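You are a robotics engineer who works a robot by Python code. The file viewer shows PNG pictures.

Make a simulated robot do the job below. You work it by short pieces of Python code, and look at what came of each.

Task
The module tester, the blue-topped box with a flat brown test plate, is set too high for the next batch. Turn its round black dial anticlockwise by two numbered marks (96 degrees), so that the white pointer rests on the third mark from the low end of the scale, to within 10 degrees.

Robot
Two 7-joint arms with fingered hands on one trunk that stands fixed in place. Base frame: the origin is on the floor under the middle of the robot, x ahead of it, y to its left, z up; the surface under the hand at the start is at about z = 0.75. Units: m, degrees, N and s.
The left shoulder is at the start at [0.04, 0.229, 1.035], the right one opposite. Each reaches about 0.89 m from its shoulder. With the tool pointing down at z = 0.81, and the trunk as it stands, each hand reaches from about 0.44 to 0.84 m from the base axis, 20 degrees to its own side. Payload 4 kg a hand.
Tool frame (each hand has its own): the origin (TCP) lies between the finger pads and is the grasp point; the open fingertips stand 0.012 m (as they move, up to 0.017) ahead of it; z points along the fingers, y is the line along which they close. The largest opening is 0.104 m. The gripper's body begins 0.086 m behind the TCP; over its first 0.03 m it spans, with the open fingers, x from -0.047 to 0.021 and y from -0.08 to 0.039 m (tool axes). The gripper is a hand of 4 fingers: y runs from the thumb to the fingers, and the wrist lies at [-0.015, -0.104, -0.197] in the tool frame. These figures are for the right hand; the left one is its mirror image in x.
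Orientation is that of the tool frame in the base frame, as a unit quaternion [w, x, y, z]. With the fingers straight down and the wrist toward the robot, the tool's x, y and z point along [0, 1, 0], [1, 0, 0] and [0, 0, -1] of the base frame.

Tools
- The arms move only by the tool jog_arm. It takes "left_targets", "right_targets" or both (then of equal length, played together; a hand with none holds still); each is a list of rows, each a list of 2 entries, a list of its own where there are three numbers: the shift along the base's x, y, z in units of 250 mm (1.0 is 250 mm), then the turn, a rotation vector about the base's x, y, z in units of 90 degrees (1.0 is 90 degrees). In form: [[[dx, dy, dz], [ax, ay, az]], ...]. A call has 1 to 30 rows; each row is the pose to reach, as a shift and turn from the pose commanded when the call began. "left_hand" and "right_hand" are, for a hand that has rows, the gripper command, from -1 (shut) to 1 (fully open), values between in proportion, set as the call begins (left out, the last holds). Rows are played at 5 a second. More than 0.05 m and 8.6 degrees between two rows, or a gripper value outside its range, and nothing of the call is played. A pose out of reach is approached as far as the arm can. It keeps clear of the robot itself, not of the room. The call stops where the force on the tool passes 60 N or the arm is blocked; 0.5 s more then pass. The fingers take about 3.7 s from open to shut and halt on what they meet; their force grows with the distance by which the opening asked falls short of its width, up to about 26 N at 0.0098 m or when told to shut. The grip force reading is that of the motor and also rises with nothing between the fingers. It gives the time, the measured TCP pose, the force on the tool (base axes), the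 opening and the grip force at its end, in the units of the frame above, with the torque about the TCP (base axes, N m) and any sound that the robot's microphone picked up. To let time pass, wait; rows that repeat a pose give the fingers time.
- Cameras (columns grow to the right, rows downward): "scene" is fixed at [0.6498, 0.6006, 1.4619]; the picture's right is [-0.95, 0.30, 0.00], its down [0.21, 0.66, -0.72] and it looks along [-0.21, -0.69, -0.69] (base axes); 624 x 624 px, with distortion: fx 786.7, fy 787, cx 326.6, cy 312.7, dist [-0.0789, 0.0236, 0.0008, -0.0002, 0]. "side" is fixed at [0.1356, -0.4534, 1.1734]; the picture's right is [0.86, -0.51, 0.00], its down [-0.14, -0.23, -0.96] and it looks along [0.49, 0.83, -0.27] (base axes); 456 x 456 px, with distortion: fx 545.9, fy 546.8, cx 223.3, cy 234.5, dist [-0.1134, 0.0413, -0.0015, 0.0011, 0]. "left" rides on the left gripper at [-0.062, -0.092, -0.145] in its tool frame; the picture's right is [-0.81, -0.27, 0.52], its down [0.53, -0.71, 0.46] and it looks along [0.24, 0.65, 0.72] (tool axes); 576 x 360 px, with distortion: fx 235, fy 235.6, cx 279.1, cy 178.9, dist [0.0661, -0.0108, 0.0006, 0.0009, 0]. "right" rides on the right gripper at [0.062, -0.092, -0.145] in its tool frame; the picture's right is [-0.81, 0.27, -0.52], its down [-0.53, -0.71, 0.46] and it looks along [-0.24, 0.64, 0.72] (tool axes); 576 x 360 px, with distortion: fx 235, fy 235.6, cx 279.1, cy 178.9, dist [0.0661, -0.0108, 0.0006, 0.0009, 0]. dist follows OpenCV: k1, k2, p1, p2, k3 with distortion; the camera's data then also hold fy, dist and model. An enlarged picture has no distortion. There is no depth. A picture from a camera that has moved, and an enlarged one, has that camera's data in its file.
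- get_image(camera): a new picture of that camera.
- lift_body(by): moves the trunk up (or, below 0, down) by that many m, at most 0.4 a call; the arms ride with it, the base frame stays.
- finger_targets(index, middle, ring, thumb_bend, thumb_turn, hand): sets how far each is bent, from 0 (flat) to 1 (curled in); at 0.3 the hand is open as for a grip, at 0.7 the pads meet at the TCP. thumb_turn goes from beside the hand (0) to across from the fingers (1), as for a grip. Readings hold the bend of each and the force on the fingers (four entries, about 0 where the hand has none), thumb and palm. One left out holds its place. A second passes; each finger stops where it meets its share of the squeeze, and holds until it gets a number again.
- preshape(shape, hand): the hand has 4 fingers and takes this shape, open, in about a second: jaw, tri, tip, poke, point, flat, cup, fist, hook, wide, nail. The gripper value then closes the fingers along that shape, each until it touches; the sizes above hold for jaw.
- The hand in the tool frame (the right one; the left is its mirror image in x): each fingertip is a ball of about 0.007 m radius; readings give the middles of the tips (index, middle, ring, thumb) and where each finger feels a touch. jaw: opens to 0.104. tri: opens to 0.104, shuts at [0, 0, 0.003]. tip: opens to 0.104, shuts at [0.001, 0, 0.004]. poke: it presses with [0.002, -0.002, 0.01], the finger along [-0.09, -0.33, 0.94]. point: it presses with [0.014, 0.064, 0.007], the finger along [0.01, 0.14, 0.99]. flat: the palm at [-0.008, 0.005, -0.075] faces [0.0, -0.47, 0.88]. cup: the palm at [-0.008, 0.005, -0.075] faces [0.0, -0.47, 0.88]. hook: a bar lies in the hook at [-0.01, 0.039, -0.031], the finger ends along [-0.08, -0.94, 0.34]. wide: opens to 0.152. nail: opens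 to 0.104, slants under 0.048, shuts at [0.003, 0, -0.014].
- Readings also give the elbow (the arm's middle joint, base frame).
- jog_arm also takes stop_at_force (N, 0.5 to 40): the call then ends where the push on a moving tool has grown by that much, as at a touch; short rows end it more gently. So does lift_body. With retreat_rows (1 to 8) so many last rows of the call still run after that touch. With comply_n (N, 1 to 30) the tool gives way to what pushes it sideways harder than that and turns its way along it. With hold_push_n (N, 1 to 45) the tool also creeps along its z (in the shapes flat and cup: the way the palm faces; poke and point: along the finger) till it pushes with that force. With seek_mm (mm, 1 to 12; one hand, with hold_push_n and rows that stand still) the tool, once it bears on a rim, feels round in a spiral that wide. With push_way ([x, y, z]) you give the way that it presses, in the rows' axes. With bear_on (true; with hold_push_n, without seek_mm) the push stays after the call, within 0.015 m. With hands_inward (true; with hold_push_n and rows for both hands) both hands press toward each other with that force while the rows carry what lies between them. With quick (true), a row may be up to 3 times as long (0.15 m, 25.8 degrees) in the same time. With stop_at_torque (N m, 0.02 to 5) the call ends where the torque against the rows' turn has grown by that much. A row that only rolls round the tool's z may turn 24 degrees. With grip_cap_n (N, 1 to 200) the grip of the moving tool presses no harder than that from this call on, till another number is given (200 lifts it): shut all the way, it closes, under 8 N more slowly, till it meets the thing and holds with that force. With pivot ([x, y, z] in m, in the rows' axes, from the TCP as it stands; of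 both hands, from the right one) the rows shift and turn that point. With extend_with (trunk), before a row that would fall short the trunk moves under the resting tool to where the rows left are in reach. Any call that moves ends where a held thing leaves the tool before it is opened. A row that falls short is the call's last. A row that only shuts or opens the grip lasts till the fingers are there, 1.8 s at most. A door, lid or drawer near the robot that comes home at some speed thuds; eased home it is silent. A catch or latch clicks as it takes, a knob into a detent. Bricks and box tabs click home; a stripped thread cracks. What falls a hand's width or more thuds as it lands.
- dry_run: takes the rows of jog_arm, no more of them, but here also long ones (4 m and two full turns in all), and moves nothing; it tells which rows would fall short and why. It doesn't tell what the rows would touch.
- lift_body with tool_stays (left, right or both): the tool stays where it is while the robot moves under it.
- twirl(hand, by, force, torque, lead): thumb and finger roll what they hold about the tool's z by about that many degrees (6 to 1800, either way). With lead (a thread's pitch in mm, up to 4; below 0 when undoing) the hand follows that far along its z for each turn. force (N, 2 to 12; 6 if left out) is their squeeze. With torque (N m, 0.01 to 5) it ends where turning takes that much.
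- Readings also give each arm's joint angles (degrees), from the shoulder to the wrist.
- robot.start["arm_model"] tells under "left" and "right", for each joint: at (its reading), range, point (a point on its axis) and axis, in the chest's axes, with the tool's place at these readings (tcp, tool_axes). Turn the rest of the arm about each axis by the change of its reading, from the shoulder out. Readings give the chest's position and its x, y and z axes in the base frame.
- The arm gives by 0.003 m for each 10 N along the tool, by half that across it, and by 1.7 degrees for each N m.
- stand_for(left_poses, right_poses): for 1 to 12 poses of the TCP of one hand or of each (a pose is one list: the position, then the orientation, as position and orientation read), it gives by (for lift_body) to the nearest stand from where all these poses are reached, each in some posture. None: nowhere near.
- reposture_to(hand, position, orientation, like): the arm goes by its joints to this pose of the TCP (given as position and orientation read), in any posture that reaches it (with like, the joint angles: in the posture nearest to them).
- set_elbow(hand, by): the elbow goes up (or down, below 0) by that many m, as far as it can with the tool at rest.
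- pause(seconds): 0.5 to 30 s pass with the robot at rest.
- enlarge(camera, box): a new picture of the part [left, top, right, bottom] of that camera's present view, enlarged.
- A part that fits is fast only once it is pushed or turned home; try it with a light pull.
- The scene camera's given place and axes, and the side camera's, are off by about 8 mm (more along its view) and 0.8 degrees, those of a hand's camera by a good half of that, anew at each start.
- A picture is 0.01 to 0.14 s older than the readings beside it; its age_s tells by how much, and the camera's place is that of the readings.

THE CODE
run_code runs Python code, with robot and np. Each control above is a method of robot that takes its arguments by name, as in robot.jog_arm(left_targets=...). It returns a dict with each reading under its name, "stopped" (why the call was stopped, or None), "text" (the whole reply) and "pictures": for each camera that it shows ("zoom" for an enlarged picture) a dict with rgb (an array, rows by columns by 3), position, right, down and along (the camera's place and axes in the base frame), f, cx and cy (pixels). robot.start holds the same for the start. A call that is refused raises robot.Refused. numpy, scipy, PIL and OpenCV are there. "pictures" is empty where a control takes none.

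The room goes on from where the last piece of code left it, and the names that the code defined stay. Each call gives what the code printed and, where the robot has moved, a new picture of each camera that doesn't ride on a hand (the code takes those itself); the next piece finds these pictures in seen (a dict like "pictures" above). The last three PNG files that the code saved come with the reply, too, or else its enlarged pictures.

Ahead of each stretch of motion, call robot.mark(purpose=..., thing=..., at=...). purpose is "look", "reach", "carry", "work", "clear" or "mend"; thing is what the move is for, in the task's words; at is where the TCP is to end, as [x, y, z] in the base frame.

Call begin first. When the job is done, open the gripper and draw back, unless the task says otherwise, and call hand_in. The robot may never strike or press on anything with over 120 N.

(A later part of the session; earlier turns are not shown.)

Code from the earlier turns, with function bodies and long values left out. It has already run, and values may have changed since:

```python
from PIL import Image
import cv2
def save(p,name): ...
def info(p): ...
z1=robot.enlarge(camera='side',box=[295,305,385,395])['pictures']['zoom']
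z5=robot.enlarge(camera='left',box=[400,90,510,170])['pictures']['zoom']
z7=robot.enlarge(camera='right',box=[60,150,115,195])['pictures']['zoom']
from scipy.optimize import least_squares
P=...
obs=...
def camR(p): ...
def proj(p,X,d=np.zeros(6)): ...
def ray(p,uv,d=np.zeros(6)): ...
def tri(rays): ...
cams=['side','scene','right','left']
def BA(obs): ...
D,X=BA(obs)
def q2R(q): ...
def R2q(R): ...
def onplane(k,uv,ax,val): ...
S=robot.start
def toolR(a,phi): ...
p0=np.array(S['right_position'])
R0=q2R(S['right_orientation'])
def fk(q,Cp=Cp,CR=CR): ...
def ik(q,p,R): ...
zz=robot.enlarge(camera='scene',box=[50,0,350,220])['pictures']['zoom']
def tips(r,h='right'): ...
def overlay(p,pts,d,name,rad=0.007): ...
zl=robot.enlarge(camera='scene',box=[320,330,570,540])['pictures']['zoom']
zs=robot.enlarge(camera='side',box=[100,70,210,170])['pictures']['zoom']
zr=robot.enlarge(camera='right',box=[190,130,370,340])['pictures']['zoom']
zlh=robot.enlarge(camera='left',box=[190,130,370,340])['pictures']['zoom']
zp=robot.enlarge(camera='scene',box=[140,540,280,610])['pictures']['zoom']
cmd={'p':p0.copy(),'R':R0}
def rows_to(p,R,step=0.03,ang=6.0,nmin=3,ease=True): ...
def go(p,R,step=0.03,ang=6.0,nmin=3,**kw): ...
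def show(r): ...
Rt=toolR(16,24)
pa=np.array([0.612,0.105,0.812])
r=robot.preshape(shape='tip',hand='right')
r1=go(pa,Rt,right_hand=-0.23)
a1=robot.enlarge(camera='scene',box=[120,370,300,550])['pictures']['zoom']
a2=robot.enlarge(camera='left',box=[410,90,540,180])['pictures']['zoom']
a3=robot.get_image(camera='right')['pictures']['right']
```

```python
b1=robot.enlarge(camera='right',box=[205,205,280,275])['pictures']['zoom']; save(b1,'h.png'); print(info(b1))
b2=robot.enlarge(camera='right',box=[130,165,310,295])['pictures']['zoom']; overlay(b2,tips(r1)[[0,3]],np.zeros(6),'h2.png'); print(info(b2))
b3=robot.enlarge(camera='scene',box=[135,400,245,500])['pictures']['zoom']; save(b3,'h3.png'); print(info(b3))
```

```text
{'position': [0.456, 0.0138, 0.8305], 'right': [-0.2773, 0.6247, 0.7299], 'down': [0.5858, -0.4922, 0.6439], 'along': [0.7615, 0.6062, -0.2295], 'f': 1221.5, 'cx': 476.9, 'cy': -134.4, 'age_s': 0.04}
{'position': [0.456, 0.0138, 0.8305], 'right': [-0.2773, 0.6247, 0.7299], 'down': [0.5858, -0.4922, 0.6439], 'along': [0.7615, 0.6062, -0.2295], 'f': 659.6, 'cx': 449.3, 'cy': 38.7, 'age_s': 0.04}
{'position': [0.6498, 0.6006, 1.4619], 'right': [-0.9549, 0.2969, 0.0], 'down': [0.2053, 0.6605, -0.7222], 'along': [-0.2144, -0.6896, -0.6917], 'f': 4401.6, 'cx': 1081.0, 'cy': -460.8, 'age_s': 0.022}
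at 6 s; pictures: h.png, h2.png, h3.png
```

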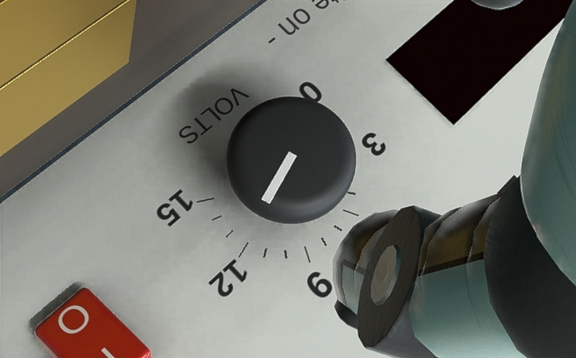

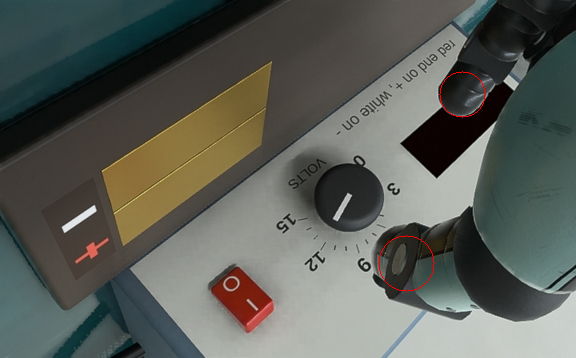

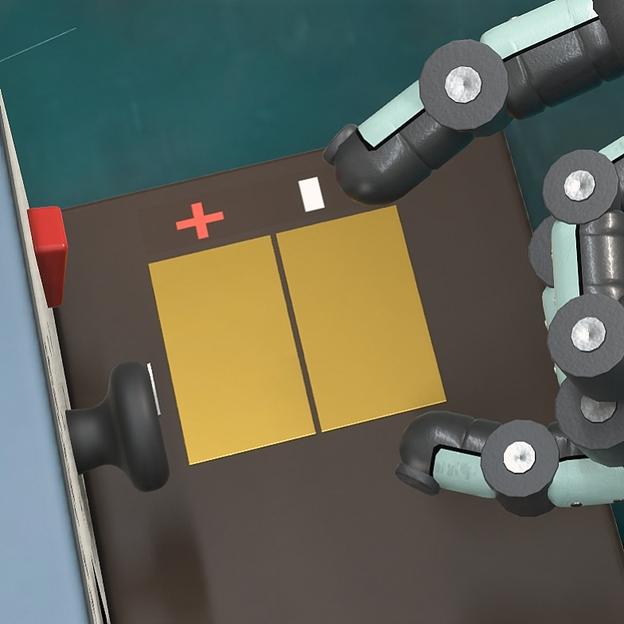

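```python
P.update({'b1':(b1,'right'),'b2':(b2,'right'),'b3':(b3,'scene'),'a2':(a2,'left'),'zz':(zz,'scene'),'zl':(zl,'scene'),'zs':(zs,'side'),'zlh':(zlh,'left'),'zr':(zr,'right')})
for n,uv in {'0':(310,92),'3':(374,145),'9':(319,285),'12':(228,279),'15':(175,208.5),'pin':(293,154),'pout':(266,202),'dBR':(386,60),'dTR':(454,125)}.items(): obs[n]['b1']=uv
for n,uv in {'A':(123,247),'B':(261,148),'C':(102,171),'D':(272,61)}.items(): obs[n]['b2']=uv
T0=tips(S); TL=tips(S,'left'); T1=tips(r1)
known=[(T1[3],'b3',(376,164),.0015),(T1[0],'b3',(438,449),.0015),(T1[3],'a2',(314,167),.0015),(T1[0],'b2',(464,95),.0015),(T1[3],'b2',(403,256),.002),
(T0[3],'zz',(325,391),.002),(T0[0],'zz',(93,436),.002),(TL[3],'zl',(536,266),.002),(TL[2],'zl',(126,471),.002),(TL[3],'zs',(91,345),.002),(TL[0],'zs',(377,331),.002),
(T0[0],'zr',(302,69),.002),(TL[0],'zlh',(267,76),.002),(TL[1],'zlh',(243,92),.002)]
def BA2(obs,known):
    names=list(obs)
    X0=np.array([tri([ray(P[k][0],uv) for k,uv in obs[n].items()]) for n in names])
    def res(x):
        D=x[:24].reshape(4,6); X=x[24:].reshape(-1,3); r=[]
        for n,Xi in zip(names,X):
            for k,uv in obs[n].items():
                r+=list((proj(P[k][0],Xi,D[cams.index(P[k][1])])-uv)/1.2)
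        for Xi,k,uv,s in known:
            p=P[k][0]; dist=(Xi-np.array(p['position']))@np.array(p['along'])
            r+=list((proj(p,Xi,D[cams.index(P[k][1])])-uv)*dist/p['f']/s)
        for i,c in enumerate(cams):
            s=1 if i<2 else 0.55
            r+=list(D[i,:3]/(np.array([0.005,0.005,0.008])*s))+list(D[i,3:]/(np.radians(0.6)*s))
        return np.array(r)
    s=least_squares(res,np.r_[np.zeros(24),X0.ravel()],x_scale=0.01)
    cov=np.linalg.inv(s.jac.T@s.jac); sd=np.sqrt(np.diag(cov))[24:].reshape(-1,3)
    D=dict(zip(cams,s.x[:24].reshape(4,6))); X=dict(zip(names,s.x[24:].reshape(-1,3)))
    for n,e in zip(names,sd): print(n,X[n],e,[np.round(proj(P[k][0],X[n],D[P[k][1]])-uv,1).tolist() for k,uv in obs[n].items()])
    for Xi,k,uv,_ in known:
        p=P[k][0]; dist=(Xi-np.array(p['position']))@np.array(p['along']); print(k,(proj(p,Xi,D[P[k][1]])-uv)*dist/p['f']*1000)
    for c in cams: print(c,D[c][:3],np.degrees(D[c][3:]))
    return D,X
D,X=BA2(obs,known)
L=np.array([X[k] for k in ['0','3','6','9','12','15']])
s=least_squares(lambda c:np.linalg.norm(L[:,1:]-c[:2],axis=1)-c[2],[0.105,0.784,0.02]); cy,cz,_=s.x; xp=L[:,0].mean(); print('centre',s.x,'panel x',xp)
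print('label angles (cw from up)',np.degrees(np.arctan2(-(L[:,1]-cy),L[:,2]-cz)))
d=X['pout']-X['pin']; print('pointer',np.degrees(np.arctan2(-d[1],d[2])))
print('thumb tri',tri([ray(b3,(376,164),D['scene']),ray(a2,(314,167),D['left']),ray(b2,(403,256),D['right'])]),T1[3])
print('index tri',tri([ray(b3,(438,449),D['scene']),ray(b2,(464,95),D['right'])]),T1[0])
print('knob head tri',tri([ray(b3,(139,427),D['scene']),ray(b1,(291,160),D['right']),ray(z7,(238,195),D['right']),ray(z1,(203,227),D['side']),ray(z5,(243,194),D['left'])]))
```

```text
A [0.6587 0.0402 0.7596] [0.0006 0.0004 0.0007] [[0.7, -0.4], [1.2, 0.0], [-0.9, 0.5], [0.6, 0.0], [0.4, -0.3]]
B [0.659  0.0896 0.7595] [0.0006 0.0005 0.0006] [[-0.6, -0.8], [0.3, -0.2], [0.2, 0.1], [0.1, -0.9], [-0.4, -2.3]]
C [0.6094 0.0402 0.7594] [0.0006 0.0005 0.0007] [[-0.2, 0.2], [-1.1, 0.8], [-0.5, -0.0], [-0.4, 0.7]]
D [0.6094 0.0899 0.7595] [0.0006 0.0005 0.0007] [[0.1, 0.1], [-0.3, 0.9], [-0.6, 0.6], [0.4, -0.1], [-0.1, 0.6]]
pin [0.6622 0.101  0.7915] [0.0006 0.0004 0.0006] [[0.9, 1.0], [0.6, 0.5], [-0.2, 0.8], [0.6, -0.9], [0.3, 0.6]]
pout [0.6623 0.0912 0.7944] [0.0006 0.0004 0.0006] [[-0.3, 0.2], [-1.0, -0.8], [1.6, -2.4], [-0.4, 0.3], [-0.9, -0.3]]
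6 [0.6785 0.1104 0.8099] [0.0006 0.0005 0.0007] [[-0.4, -0.3], [0.4, -0.3], [0.5, 0.9]]
9 [0.6786 0.0938 0.8097] [0.0006 0.0004 0.0006] [[-0.4, 0.5], [0.6, 0.1], [-0.1, 0.0], [0.8, -0.2]]
12 [0.6786 0.0826 0.7974] [0.0006 0.0004 0.0006] [[-0.3, 0.1], [0.9, 0.5], [-0.3, 0.4], [1.0, -0.3]]
3 [0.6786 0.1214 0.7976] [0.0006 0.0005 0.0006] [[-0.0, 0.1], [0.0, -0.1], [0.1, -0.2], [0.1, -0.1]]
0 [0.6786 0.1198 0.7809] [0.0007 0.0005 0.0006] [[0.1, 0.2], [-0.3, 0.5], [0.1, 0.3]]
15 [0.6785 0.0843 0.781 ] [0.0007 0.0005 0.0006] [[-0.3, 0.1], [0.2, -0.0], [0.2, -0.0]]
dTL [0.6784 0.194  0.806 ] [0.0008 0.0007 0.0008] [[0.9, -0.6], [0.4, 1.4]]
dTR [0.6781 0.1366 0.806 ] [0.0007 0.0005 0.0006] [[-0.1, 0.4], [0.2, -0.6], [-1.1, -0.7], [-0.5, 0.2]]
dBR [0.6784 0.1367 0.7862] [0.0007 0.0005 0.0006] [[0.1, 1.1], [0.2, -1.3], [-1.0, -0.5], [-0.8, 0.5]]
dBL [0.6787 0.1942 0.7859] [0.0008 0.0007 0.0008] [[-0.5, 0.3], [-0.2, -0.7]]
plFL [0.5849 0.2186 0.7573] [0.0008 0.0009 0.001 ] [[-0.4, -0.1], [-0.6, 0.1]]
plBR [0.6783 0.0211 0.7584] [0.0008 0.0006 0.0013] [[-0.1, 0.3], [-0.2, -0.2]]
b3 [-0.3109 -0.4666]
b3 [-0.926   0.7602]
a2 [ 2.6079 -0.2451]
b2 [-2.8019 -0.8497]
b2 [-1.0711  0.3956]
zz [-1.2231 -1.689 ]
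zz [-1.0631 -1.8396]
zl [-1.1752 -0.1625]
zl [-0.6474  1.0986]
zs [-0.0564 -0.7842]
zs [0.2044 0.2461]
zr [ 1.5597 -0.5998]
zlh [-1.1732 -0.6375]
zlh [-1.2972  0.0921]
side [ 0.003  -0.0032  0.0061] [-0.3358 -0.1087  0.2063]
scene [-0.0031  0.005  -0.0032] [-0.6498 -0.7727  0.2093]
right [ 0.0022  0.0007 -0.0028] [-0.0928  0.0187 -0.0197]
left [ 0.0015 -0.0026 -0.0042] [-0.3376 -0.0146 -0.0879]
centre [0.102  0.7911 0.0204] panel x 0.6785822683859384
label angles (cw from up) [-120.0769  -71.3834  -24.0017   23.9507   72.006   119.5707]
pointer 73.26730044373517
thumb tri [0.6156 0.0801 0.8217] [0.6152 0.0786 0.821 ]
index tri [0.6158 0.1299 0.8009] [0.6166 0.1287 0.7983]
knob head tri [0.6661 0.1018 0.7911]
at 6 s; pictures: none, as the robot has not moved
```

```python
K=np.array([0.6662,0.1012,0.7902])
pk=K-Rt.apply([0.0005,0,0.0038])+np.array([-0.0002,0.0003,0.0005])
robot.mark(purpose='reach',thing='round black dial of the module tester',at=pk.tolist())
r2=go(pk,Rt,step=0.008,stop_at_force=4); show(r2); print(r2['stopped'],tips(r2)[[0,3]],tips(r2)[[0,3]].mean(0))
def look():
    c1=robot.enlarge(camera='scene',box=[115,420,225,530])['pictures']['zoom']; save(c1,'h.png')
    c2=robot.enlarge(camera='left',box=[410,105,490,160])['pictures']['zoom']; save(c2,'h2.png')
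    c3=robot.enlarge(camera='right',box=[215,170,335,285])['pictures']['zoom']; save(c3,'h3.png')
    return c1,c2,c3
c1,c2,c3=look()
```

```text
t: 8.4
right_position: [0.6619, 0.1023, 0.7897]
right_orientation: [0.59, -0.126, 0.781, -0.165]
right_wrist_force: [0.3, 0.3, 0.0]
right_moment: [-0.02, 0.0, -0.01]
right_gripper_width: 0.0398
right_grasp_force: 0.1
right_shape: tip
right_bend: [0.55, 0.93, 0.95, 0.55, 1.0]
right_finger forces: [0.0, 0.0, 0.0, 0.0, 0.0, 0.0]
right_fingertips: [[0.0005, 0.0273, 0.0046], [-0.0091, -0.004, -0.0466], [-0.025, -0.0075, -0.0559], [0.0006, -0.0278, 0.003]]
right_joint angles: [79.9, 10.6, -99.2, 88.1, 14.8, -47.8, -19.9]
right_elbow: [0.3808, -0.264, 0.9677]
right joints allow a turn about the tool's z of: [150.0, -100.0]
trunk travel left (down, up): [-0.24, 0.267]
chest position: [0.0142, -0.0003, 1.0346]
chest axes: [[0.9999, 0.0, -0.0137], [0.0, 1.0, -0.0001], [0.0137, 0.0001, 0.9999]]
None [[0.6661 0.1266 0.777 ]
 [0.6647 0.0763 0.7997]] [0.6654 0.1014 0.7884]
at 8 s; pictures: scene, side, h.png, h2.png, h3.png
```

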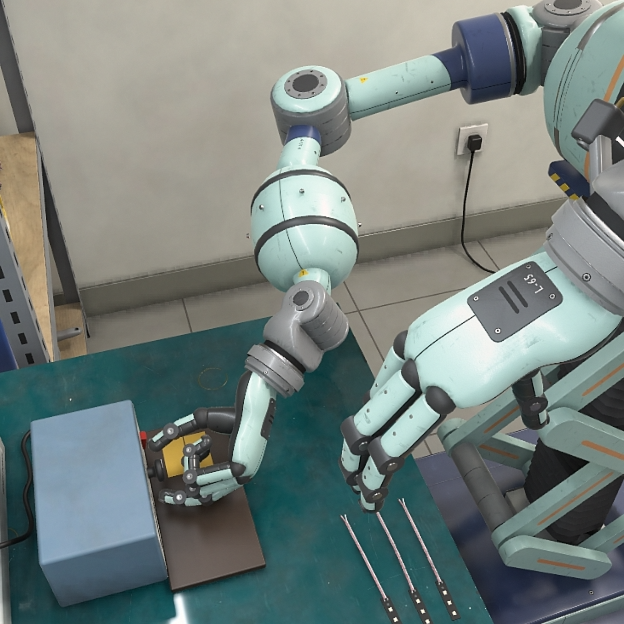

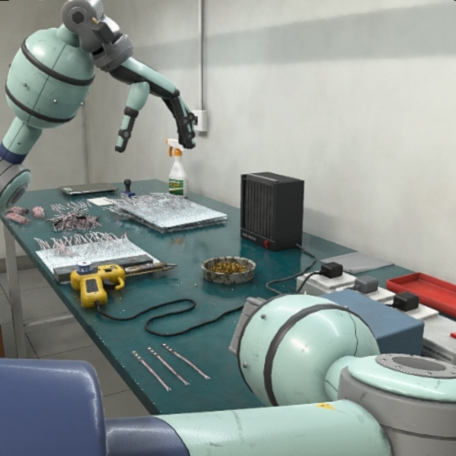

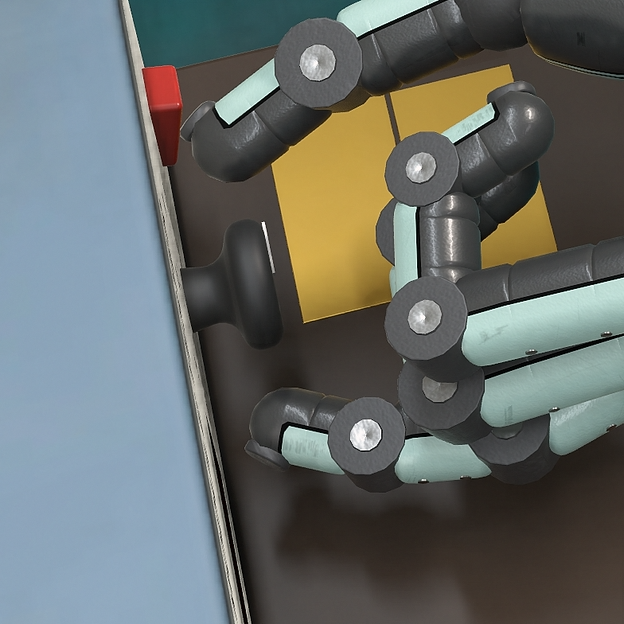

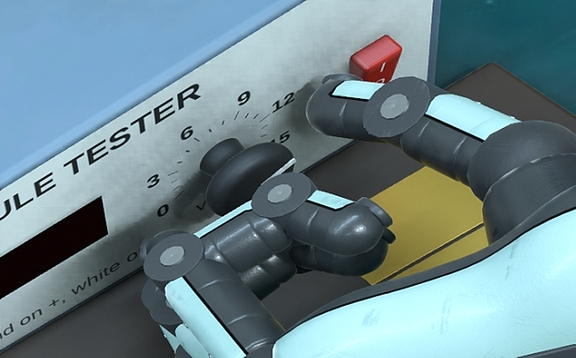

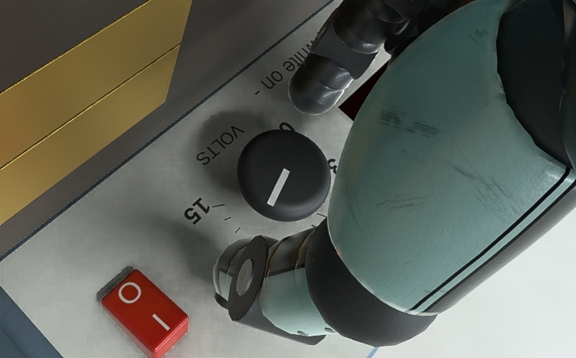

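```python
th=tri([ray(c1,(232,141),D['scene']),ray(c2,(337,106),D['left']),ray(c3,(250,272),D['right'])])
ix=tri([ray(c1,(288,425),D['scene']),ray(c3,(316,88),D['right'])])
kn=tri([ray(c1,(253,285),D['scene']),ray(c3,(284,175),D['right'])])
print(th,ix,kn,'knob-mid',kn-(th+ix)/2,'tool',Rt.inv().apply(kn-(th+ix)/2))
def pointer_angle(p,cam,a,b):
    q=[]
    for uv in (a,b):
        o,v=ray(p,uv,D[cam]); q.append(o+v*(0.6622-o[0])/v[0])
    d=q[1]-q[0]; return np.degrees(np.arctan2(-d[1],d[2])),q
print(pointer_angle(c3,'right',(286,170),(270,205)))
```

```text
[0.6653 0.077  0.8021] [0.6652 0.1263 0.7806] [0.6665 0.1015 0.7911] knob-mid [ 0.0012 -0.0002 -0.0002] tool [-0.0001 -0.0001  0.0013]
(np.float64(70.99509622404607), [array([0.6622, 0.0999, 0.7915]), array([0.6622, 0.0903, 0.7948])])
at 8 s; pictures: none, as the robot has not moved
```

```python
pk2=cmd['p']+np.array([0.0012,0,0])
robot.mark(purpose='reach',thing='round black dial of the module tester',at=pk2.tolist())
r3=go(pk2,Rt,nmin=2,right_hand=-1,grip_cap_n=6); show(r3)
c1,c2,c3=look()
```

```text
t: 10.5
right_position: [0.6614, 0.1025, 0.7908]
right_orientation: [0.589, -0.125, 0.781, -0.165]
right_wrist_force: [-2.2, 0.2, 0.1]
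right_moment: [-0.01, 0.02, 0.01]
right_gripper_width: 0.0182
right_grasp_force: 4.8
right_shape: tip
right_bend: [0.62, 0.97, 1.0, 0.63, 1.0]
right_finger forces: [4.7, 0.1, 0.0, 0.1, 4.2, 0.0]
right_fingertips: [[0.0007, 0.0166, 0.0034], [-0.0092, -0.0043, -0.0526], [-0.0252, -0.0065, -0.062], [0.0011, -0.0168, 0.0026]]
right_touch: [[0.0001, 0.0125, 0.0065], -, -, [0.0002, -0.0108, 0.0059]]
right_joint angles: [79.9, 10.8, -99.2, 88.4, 14.9, -47.8, -19.9]
right_elbow: [0.3771, -0.2618, 0.9682]
right joints allow a turn about the tool's z of: [150.0, -100.0]
trunk travel left (down, up): [-0.24, 0.267]
chest position: [0.014, -0.0003, 1.0346]
chest axes: [[0.9999, 0.0, -0.0134], [0.0, 1.0, -0.0001], [0.0134, 0.0001, 0.9999]]
at 11 s; pictures: scene, side, h.png, h2.png, h3.png
```

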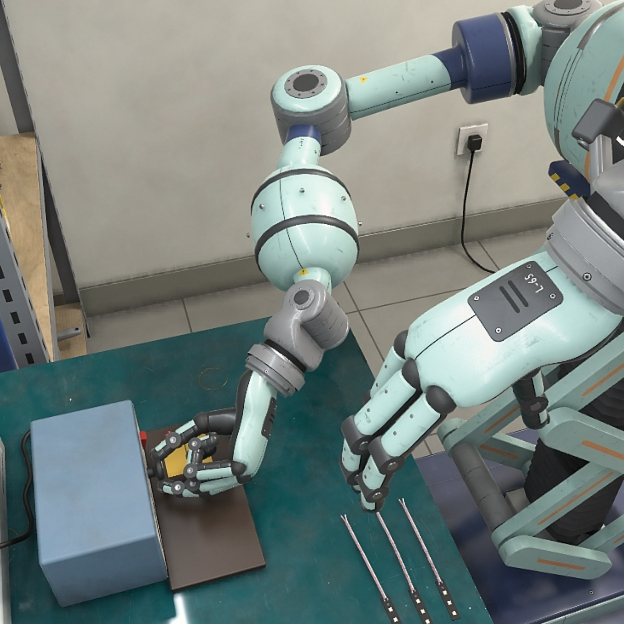

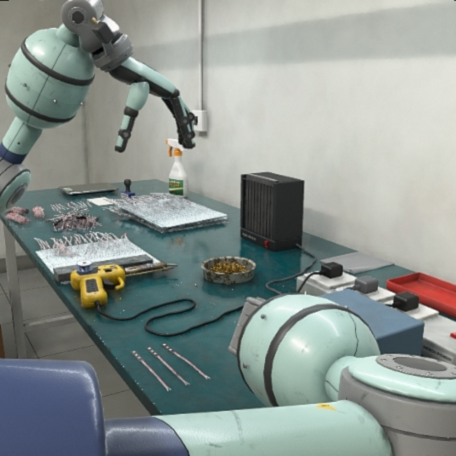

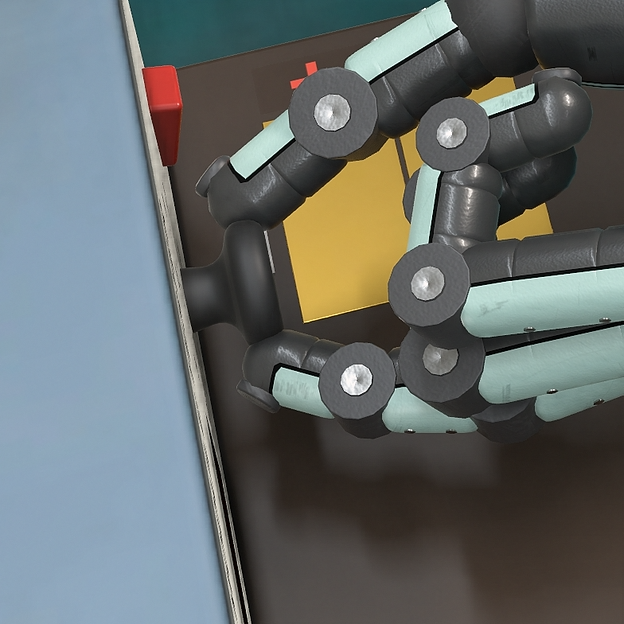

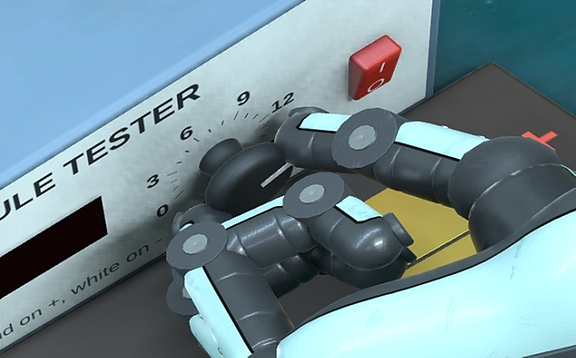

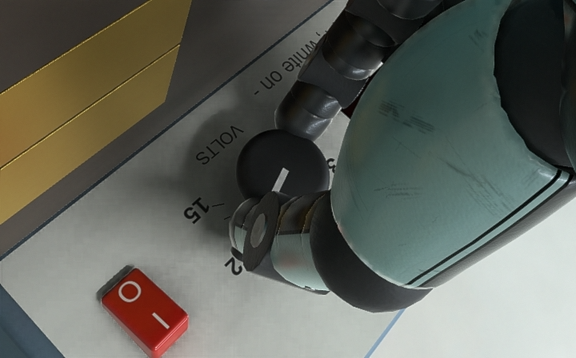

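```python
robot.mark(purpose='work',thing='round black dial of the module tester',at=pk2.tolist())
r4=robot.twirl(hand='right',by=-24,force=6); show(r4)
c1,c2,c3=look()
```

```text
t: 17.4
right_position: [0.6626, 0.1012, 0.7922]
right_orientation: [0.589, -0.125, 0.781, -0.165]
right_wrist_force: [-0.8, 0.9, -1.4]
right_moment: [0.01, 0.01, 0.0]
right_gripper_width: 0.0261
right_grasp_force: 0.0
right_shape: tip
right_bend: [0.58, 0.92, 0.95, 0.6, 1.0]
right_finger forces: [0.1, 0.1, 0.0, 0.1, 0.0, 0.0]
right_fingertips: [[0.0006, 0.0208, 0.0037], [-0.009, -0.003, -0.0458], [-0.0248, -0.0065, -0.0545], [0.0009, -0.0209, 0.0024]]
right_joint angles: [79.9, 10.7, -99.2, 88.2, 15.0, -47.7, -20.0]
right_elbow: [0.3759, -0.2665, 0.9704]
trunk travel left (down, up): [-0.24, 0.267]
chest position: [0.0142, -0.0004, 1.0346]
chest axes: [[0.9999, 0.0, -0.0137], [0.0, 1.0, 0.0], [0.0137, 0.0, 0.9999]]
fingers rolled: -24.0
strokes: 3
at 17 s; pictures: scene, side, h.png, h2.png, h3.png
```

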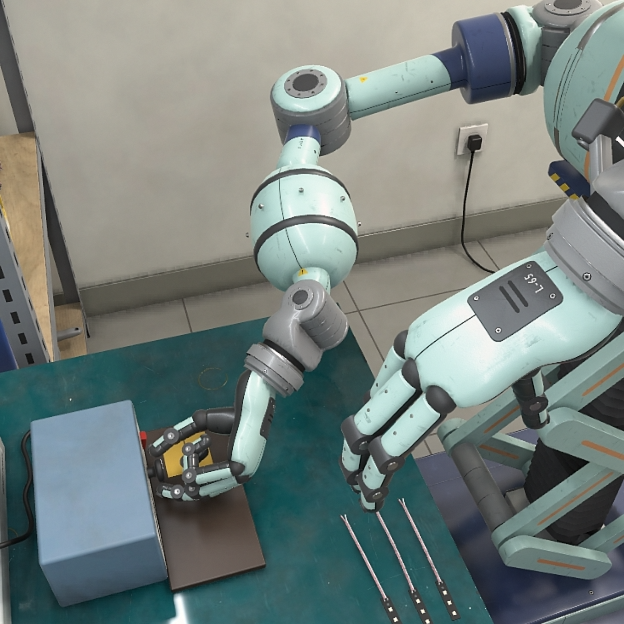

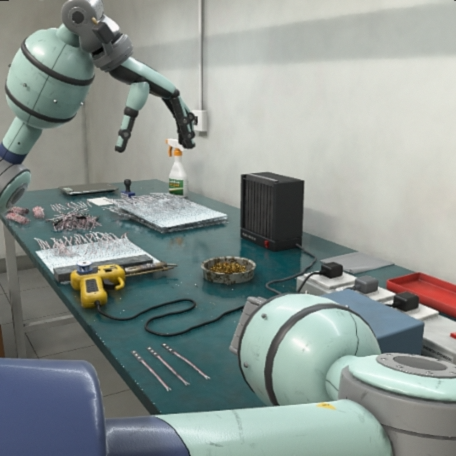

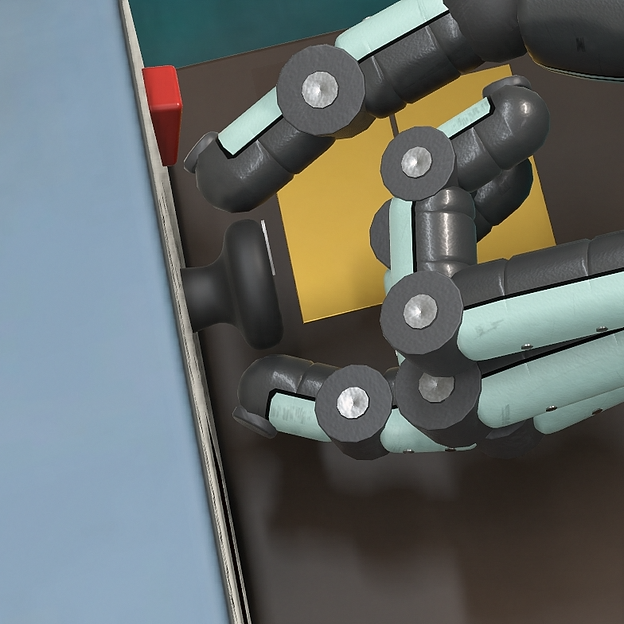

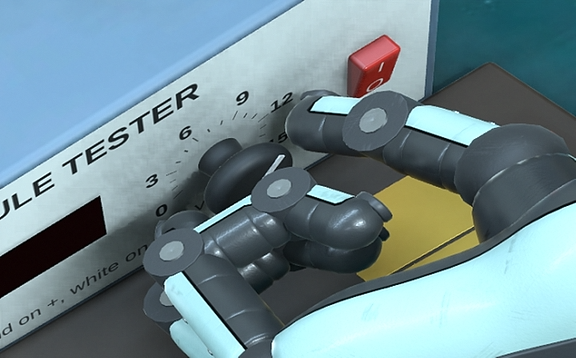

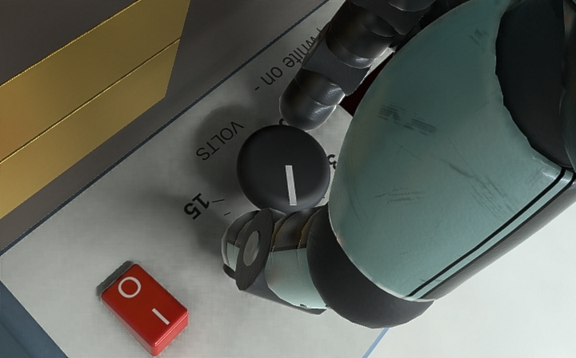

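```python
print(pointer_angle(c3,'right',(289,165),(293,205)))
print(pointer_angle(c2,'left',(264,177),(282,155)))
```

```text
(np.float64(43.463087699132565), [array([0.6622, 0.1007, 0.7911]), array([0.6622, 0.0936, 0.7986])])
(np.float64(45.79198462196074), [array([0.6622, 0.1005, 0.7952]), array([0.6622, 0.0952, 0.8003])])
at 17 s; pictures: none, as the robot has not moved
```

```python
robot.mark(purpose='work',thing='round black dial of the module tester',at=pk2.tolist())
r5=robot.twirl(hand='right',by=-57,force=6); show(r5)
c1,c2,c3=look()
```

```text
t: 28.4
right_position: [0.6627, 0.1011, 0.7922]
right_orientation: [0.589, -0.125, 0.781, -0.165]
right_wrist_force: [-0.4, -0.1, -0.6]
right_mean force: [-0.57, 1.07, 0.19]
right_moment: [0.02, -0.05, 0.0]
right_gripper_width: 0.0259
right_grasp_force: 0.0
right_shape: tip
right_bend: [0.59, 0.95, 0.97, 0.6, 1.0]
right_finger forces: [0.0, 0.1, 0.0, 0.0, 0.0, 0.0]
right_fingertips: [[0.0007, 0.0197, 0.0037], [-0.008, -0.004, -0.0515], [-0.0252, -0.0072, -0.0583], [-0.0007, -0.0213, 0.0024]]
right_joint angles: [79.9, 10.7, -99.2, 88.2, 15.0, -47.7, -20.0]
right_elbow: [0.3759, -0.2665, 0.9704]
trunk travel left (down, up): [-0.24, 0.267]
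chest position: [0.0142, -0.0004, 1.0346]
chest axes: [[0.9999, 0.0, -0.0137], [0.0, 1.0, 0.0], [0.0137, 0.0, 0.9999]]
fingers rolled: -56.0
strokes: 4
at 28 s; pictures: scene, side, h.png, h2.png, h3.png
```

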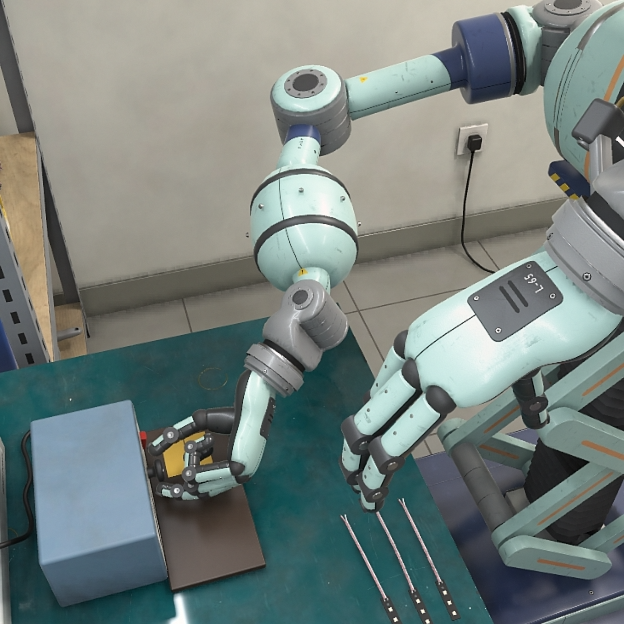

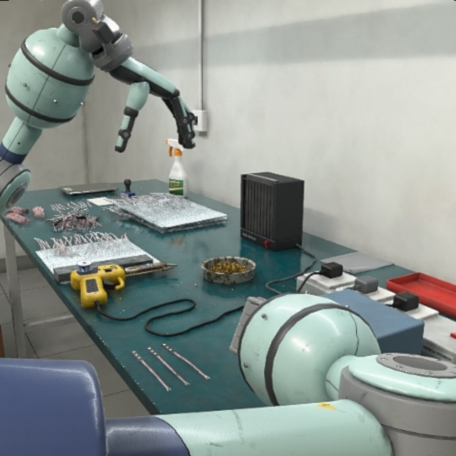

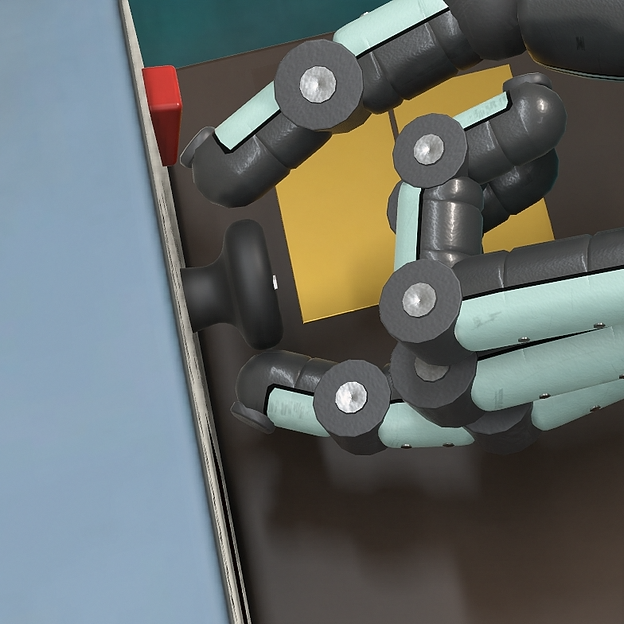

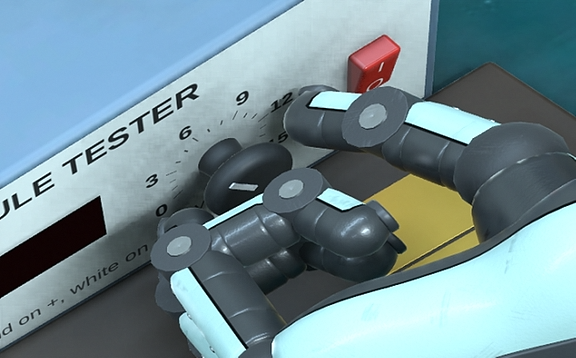

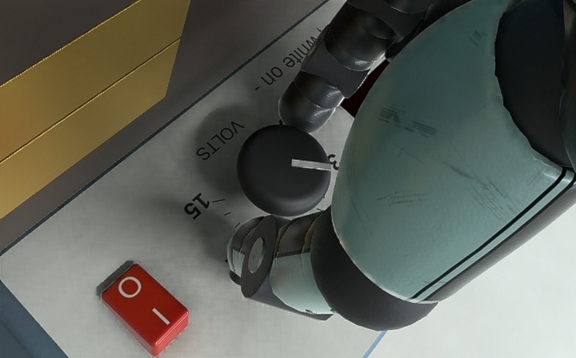

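```python
print(pointer_angle(c3,'right',(291.5,162.5),(330,167.5)))
print(pointer_angle(c2,'left',(256,188),(231,185.5)))
e1=robot.enlarge(camera='right',box=[250,205,305,245])['pictures']['zoom']; save(e1,'h.png')
e2=robot.enlarge(camera='left',box=[425,118,460,143])['pictures']['zoom']; save(e2,'h2.png')
```

```text
(np.float64(-40.78250230439499), [array([0.6622, 0.1017, 0.7911]), array([0.6622, 0.1081, 0.7985])])
(np.float64(-40.8782969035257), [array([0.6622, 0.103 , 0.7924]), array([0.6622, 0.11  , 0.8005])])
at 28 s; pictures: h.png, h2.png
```

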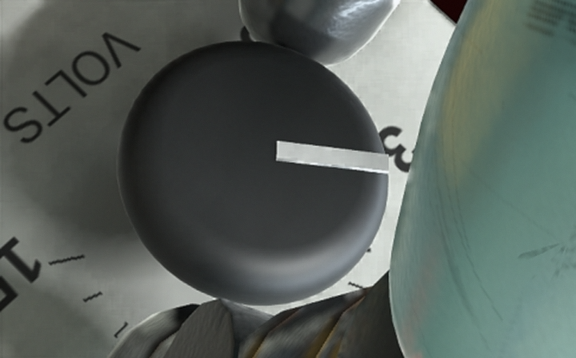

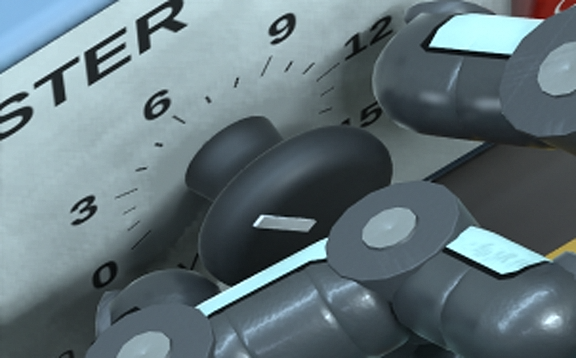

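```python
print(pointer_angle(e1,'right',(277,151),(389,164))[0])
robot.mark(purpose='mend',thing='round black dial of the module tester',at=pk2.tolist())
r6=robot.twirl(hand='right',by=12,force=6); show(r6)
e1=robot.enlarge(camera='right',box=[250,205,305,245])['pictures']['zoom']; save(e1,'h.png')
e2=robot.enlarge(camera='left',box=[425,118,460,143])['pictures']['zoom']; save(e2,'h2.png')
c1=robot.enlarge(camera='scene',box=[115,420,225,530])['pictures']['zoom']; save(c1,'h3.png')
```

```text
-41.61718917322768
t: 34.4
right_position: [0.661, 0.1019, 0.792]
right_orientation: [0.589, -0.125, 0.781, -0.165]
right_wrist_force: [0.1, 1.0, -0.8]
right_mean force: [0.02, 0.63, 0.0]
right_moment: [-0.01, -0.01, 0.04]
right_gripper_width: 0.0288
right_grasp_force: 0.0
right_shape: tip
right_bend: [0.6, 0.95, 0.98, 0.62, 1.0]
right_finger forces: [0.0, 0.1, 0.1, 0.1, 0.0, 0.0]
right_fingertips: [[0.0059, 0.0202, 0.0044], [-0.0082, -0.0028, -0.051], [-0.0248, -0.0068, -0.0596], [-0.0059, -0.0202, 0.0027]]
right_joint angles: [80.0, 10.9, -99.1, 88.6, 15.0, -48.1, -20.0]
right_elbow: [0.3798, -0.2661, 0.9706]
trunk travel left (down, up): [-0.24, 0.267]
chest position: [0.0142, -0.0004, 1.0346]
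chest axes: [[0.9999, 0.0, -0.0136], [0.0, 1.0, 0.0], [0.0136, 0.0, 0.9999]]
fingers rolled: 11.0
strokes: 1
at 34 s; pictures: scene, side, h.png, h2.png, h3.png
```

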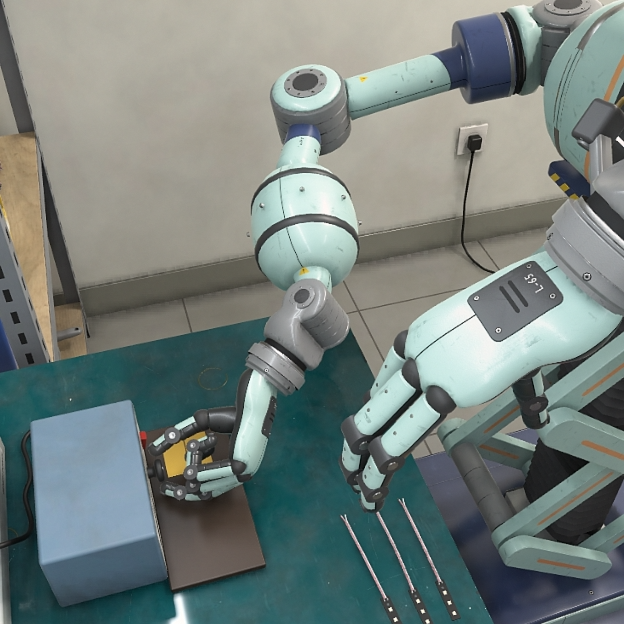

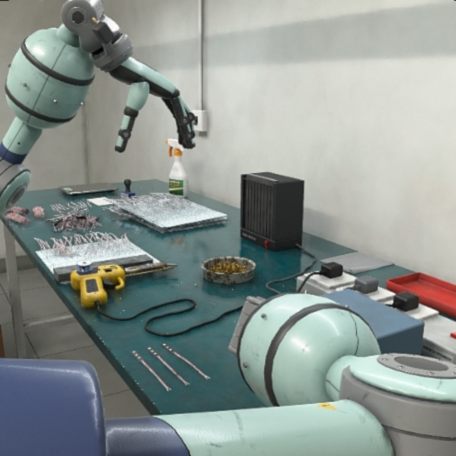

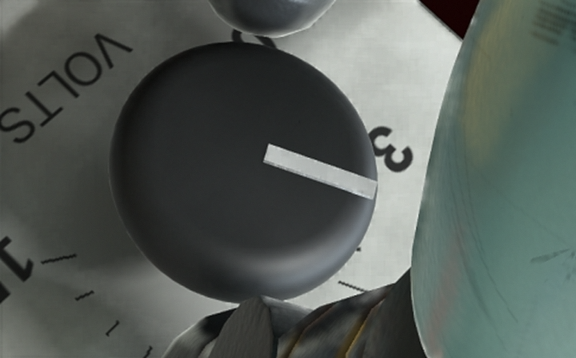

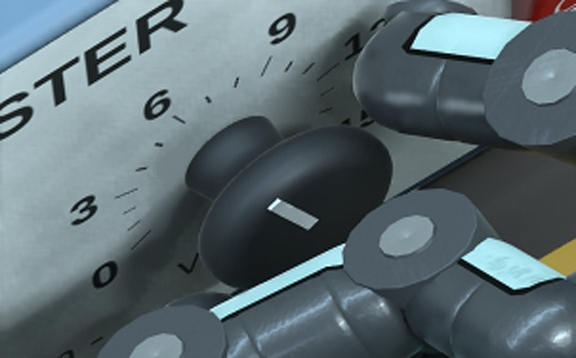

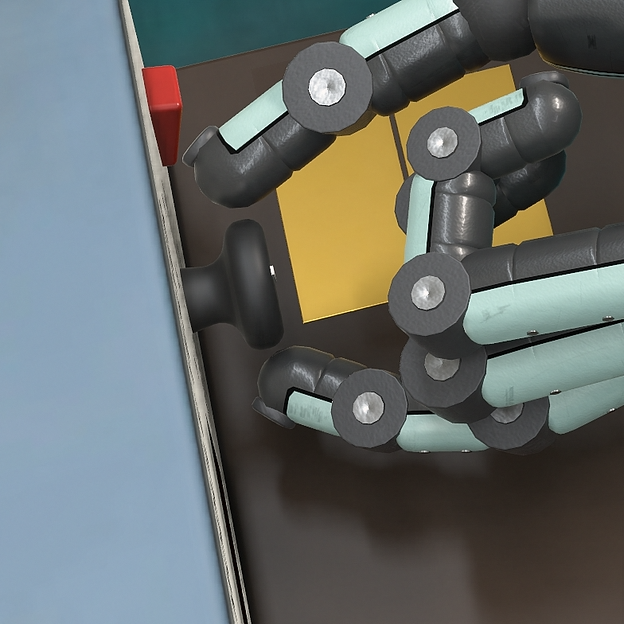

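```python
print(pointer_angle(e1,'right',(266,153),(376,190))[0], pointer_angle(e1,'right',(269,144),(378,181))[0])
print(pointer_angle(e2,'left',(314,224),(275,205))[0])
```

```text
-28.336118762162076 -28.180848886545064
-28.656271968980988
at 34 s; pictures: none, as the robot has not moved
```

```python
dv=np.array([-0.085,-0.01,0.07])
robot.mark(purpose='clear',thing='round black dial of the module tester',at=(np.array(r6['right_position'])+dv).tolist())
u=np.arange(1,11)/10; s=0.5*u+0.5*(3*u**2-2*u**3)
rows=[[(np.array([dv[0]*t,dv[1]*t*t,dv[2]*(0.3*t+0.7*t*t)])/0.25).tolist(),[0,0,0]] for t in s]
r7=robot.jog_arm(right_targets=rows,right_hand=1); show(r7); print(r7['stopped'])
f0=robot.get_image(camera='right')['pictures']['right']
uv=proj(f0,K); print(uv)
f1=robot.enlarge(camera='right',box=[int(uv[0]-50),int(uv[1]-35),int(uv[0]+40),int(uv[1]+45)])['pictures']['zoom']; save(f1,'h.png')
f2=robot.enlarge(camera='left',box=[400,90,510,170])['pictures']['zoom']; save(f2,'h2.png')
f3=robot.enlarge(camera='scene',box=[20,380,280,620])['pictures']['zoom']; save(f3,'h3.png')
```

```text
t: 36.8
right_position: [0.5755, 0.0917, 0.8625]
right_orientation: [0.589, -0.126, 0.781, -0.165]
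right_wrist_force: [-0.3, -0.8, 0.0]
right_moment: [0.02, -0.04, -0.01]
right_gripper_width: 0.0905
right_grasp_force: 0.1
right_shape: tip
right_bend: [0.31, 0.93, 0.95, 0.35, 0.97]
right_finger forces: [0.1, 0.0, 0.1, 0.1, 0.0, 0.0]
right_fingertips: [[-0.0002, 0.0577, 0.0019], [-0.0089, -0.0043, -0.0466], [-0.0252, -0.0078, -0.0545], [-0.0001, -0.0594, 0.0003]]
right_joint angles: [85.8, 15.5, -96.3, 110.6, 19.4, -64.8, -17.8]
right_elbow: [0.3776, -0.2913, 1.0053]
right joints allow a turn about the tool's z of: [150.0, -140.0]
trunk travel left (down, up): [-0.24, 0.267]
chest position: [0.0137, -0.0001, 1.0353]
chest axes: [[0.9999, 0.0, -0.0135], [0.0, 1.0, 0.0], [0.0135, 0.0, 0.9999]]
None
[217.3697 209.4926]
at 38 s; pictures: scene, side, h.png, h2.png, h3.png
```

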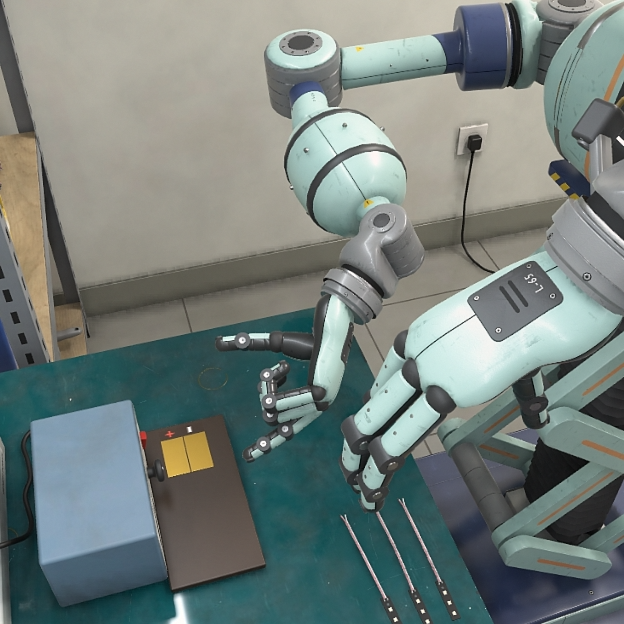

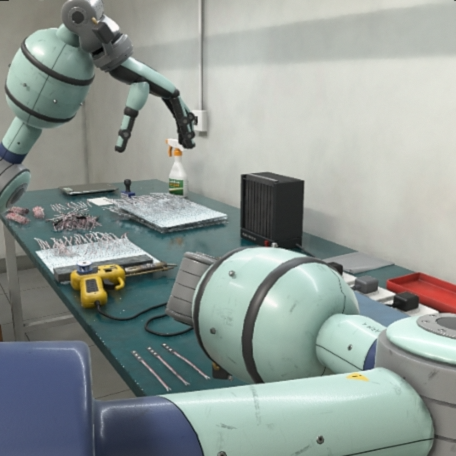

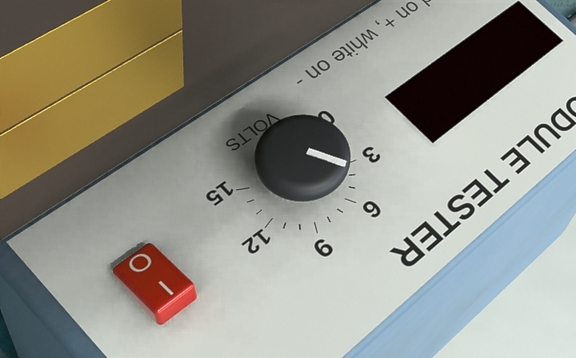

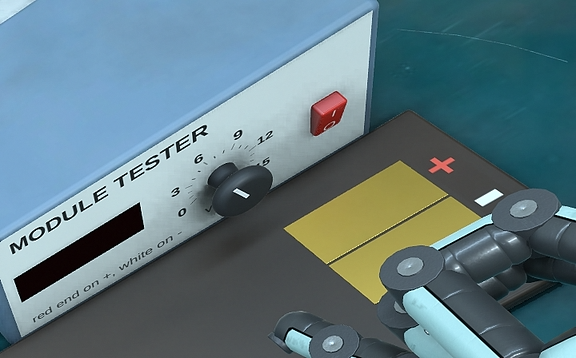

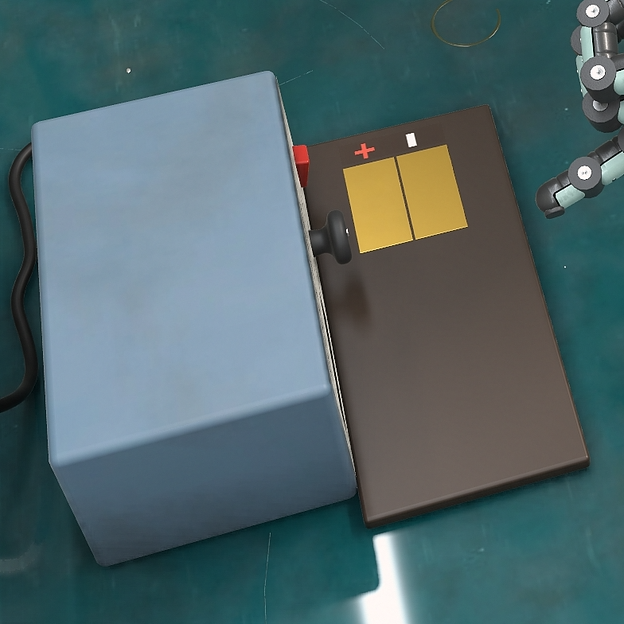

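```python
print('pointer',pointer_angle(f1,'right',(308,151),(346,163))[0])
lab={'3':(372,155),'6':(372,209),'9':(323,248),'12':(256,241),'15':(220,193)}
Q=[]
for k,uv in lab.items():
    o,v=ray(f1,uv,D['right']); Q.append((o+v*(0.6786-o[0])/v[0])[1:])
Q=np.array(Q); c=least_squares(lambda c:np.linalg.norm(Q-c[:2],axis=1)-c[2],[0.102,0.791,0.02]).x
print(dict(zip(lab,np.round(np.degrees(np.arctan2(-(Q[:,0]-c[0]),Q[:,1]-c[1])),1))))
```

```text
pointer -29.491153665558564
{'3': np.float64(-71.3), '6': np.float64(-24.1), '9': np.float64(24.4), '12': np.float64(72.5), '15': np.float64(119.9)}
at 38 s; pictures: none, as the robot has not moved
```

Request:
hand_in()

```text
Handed in.
```

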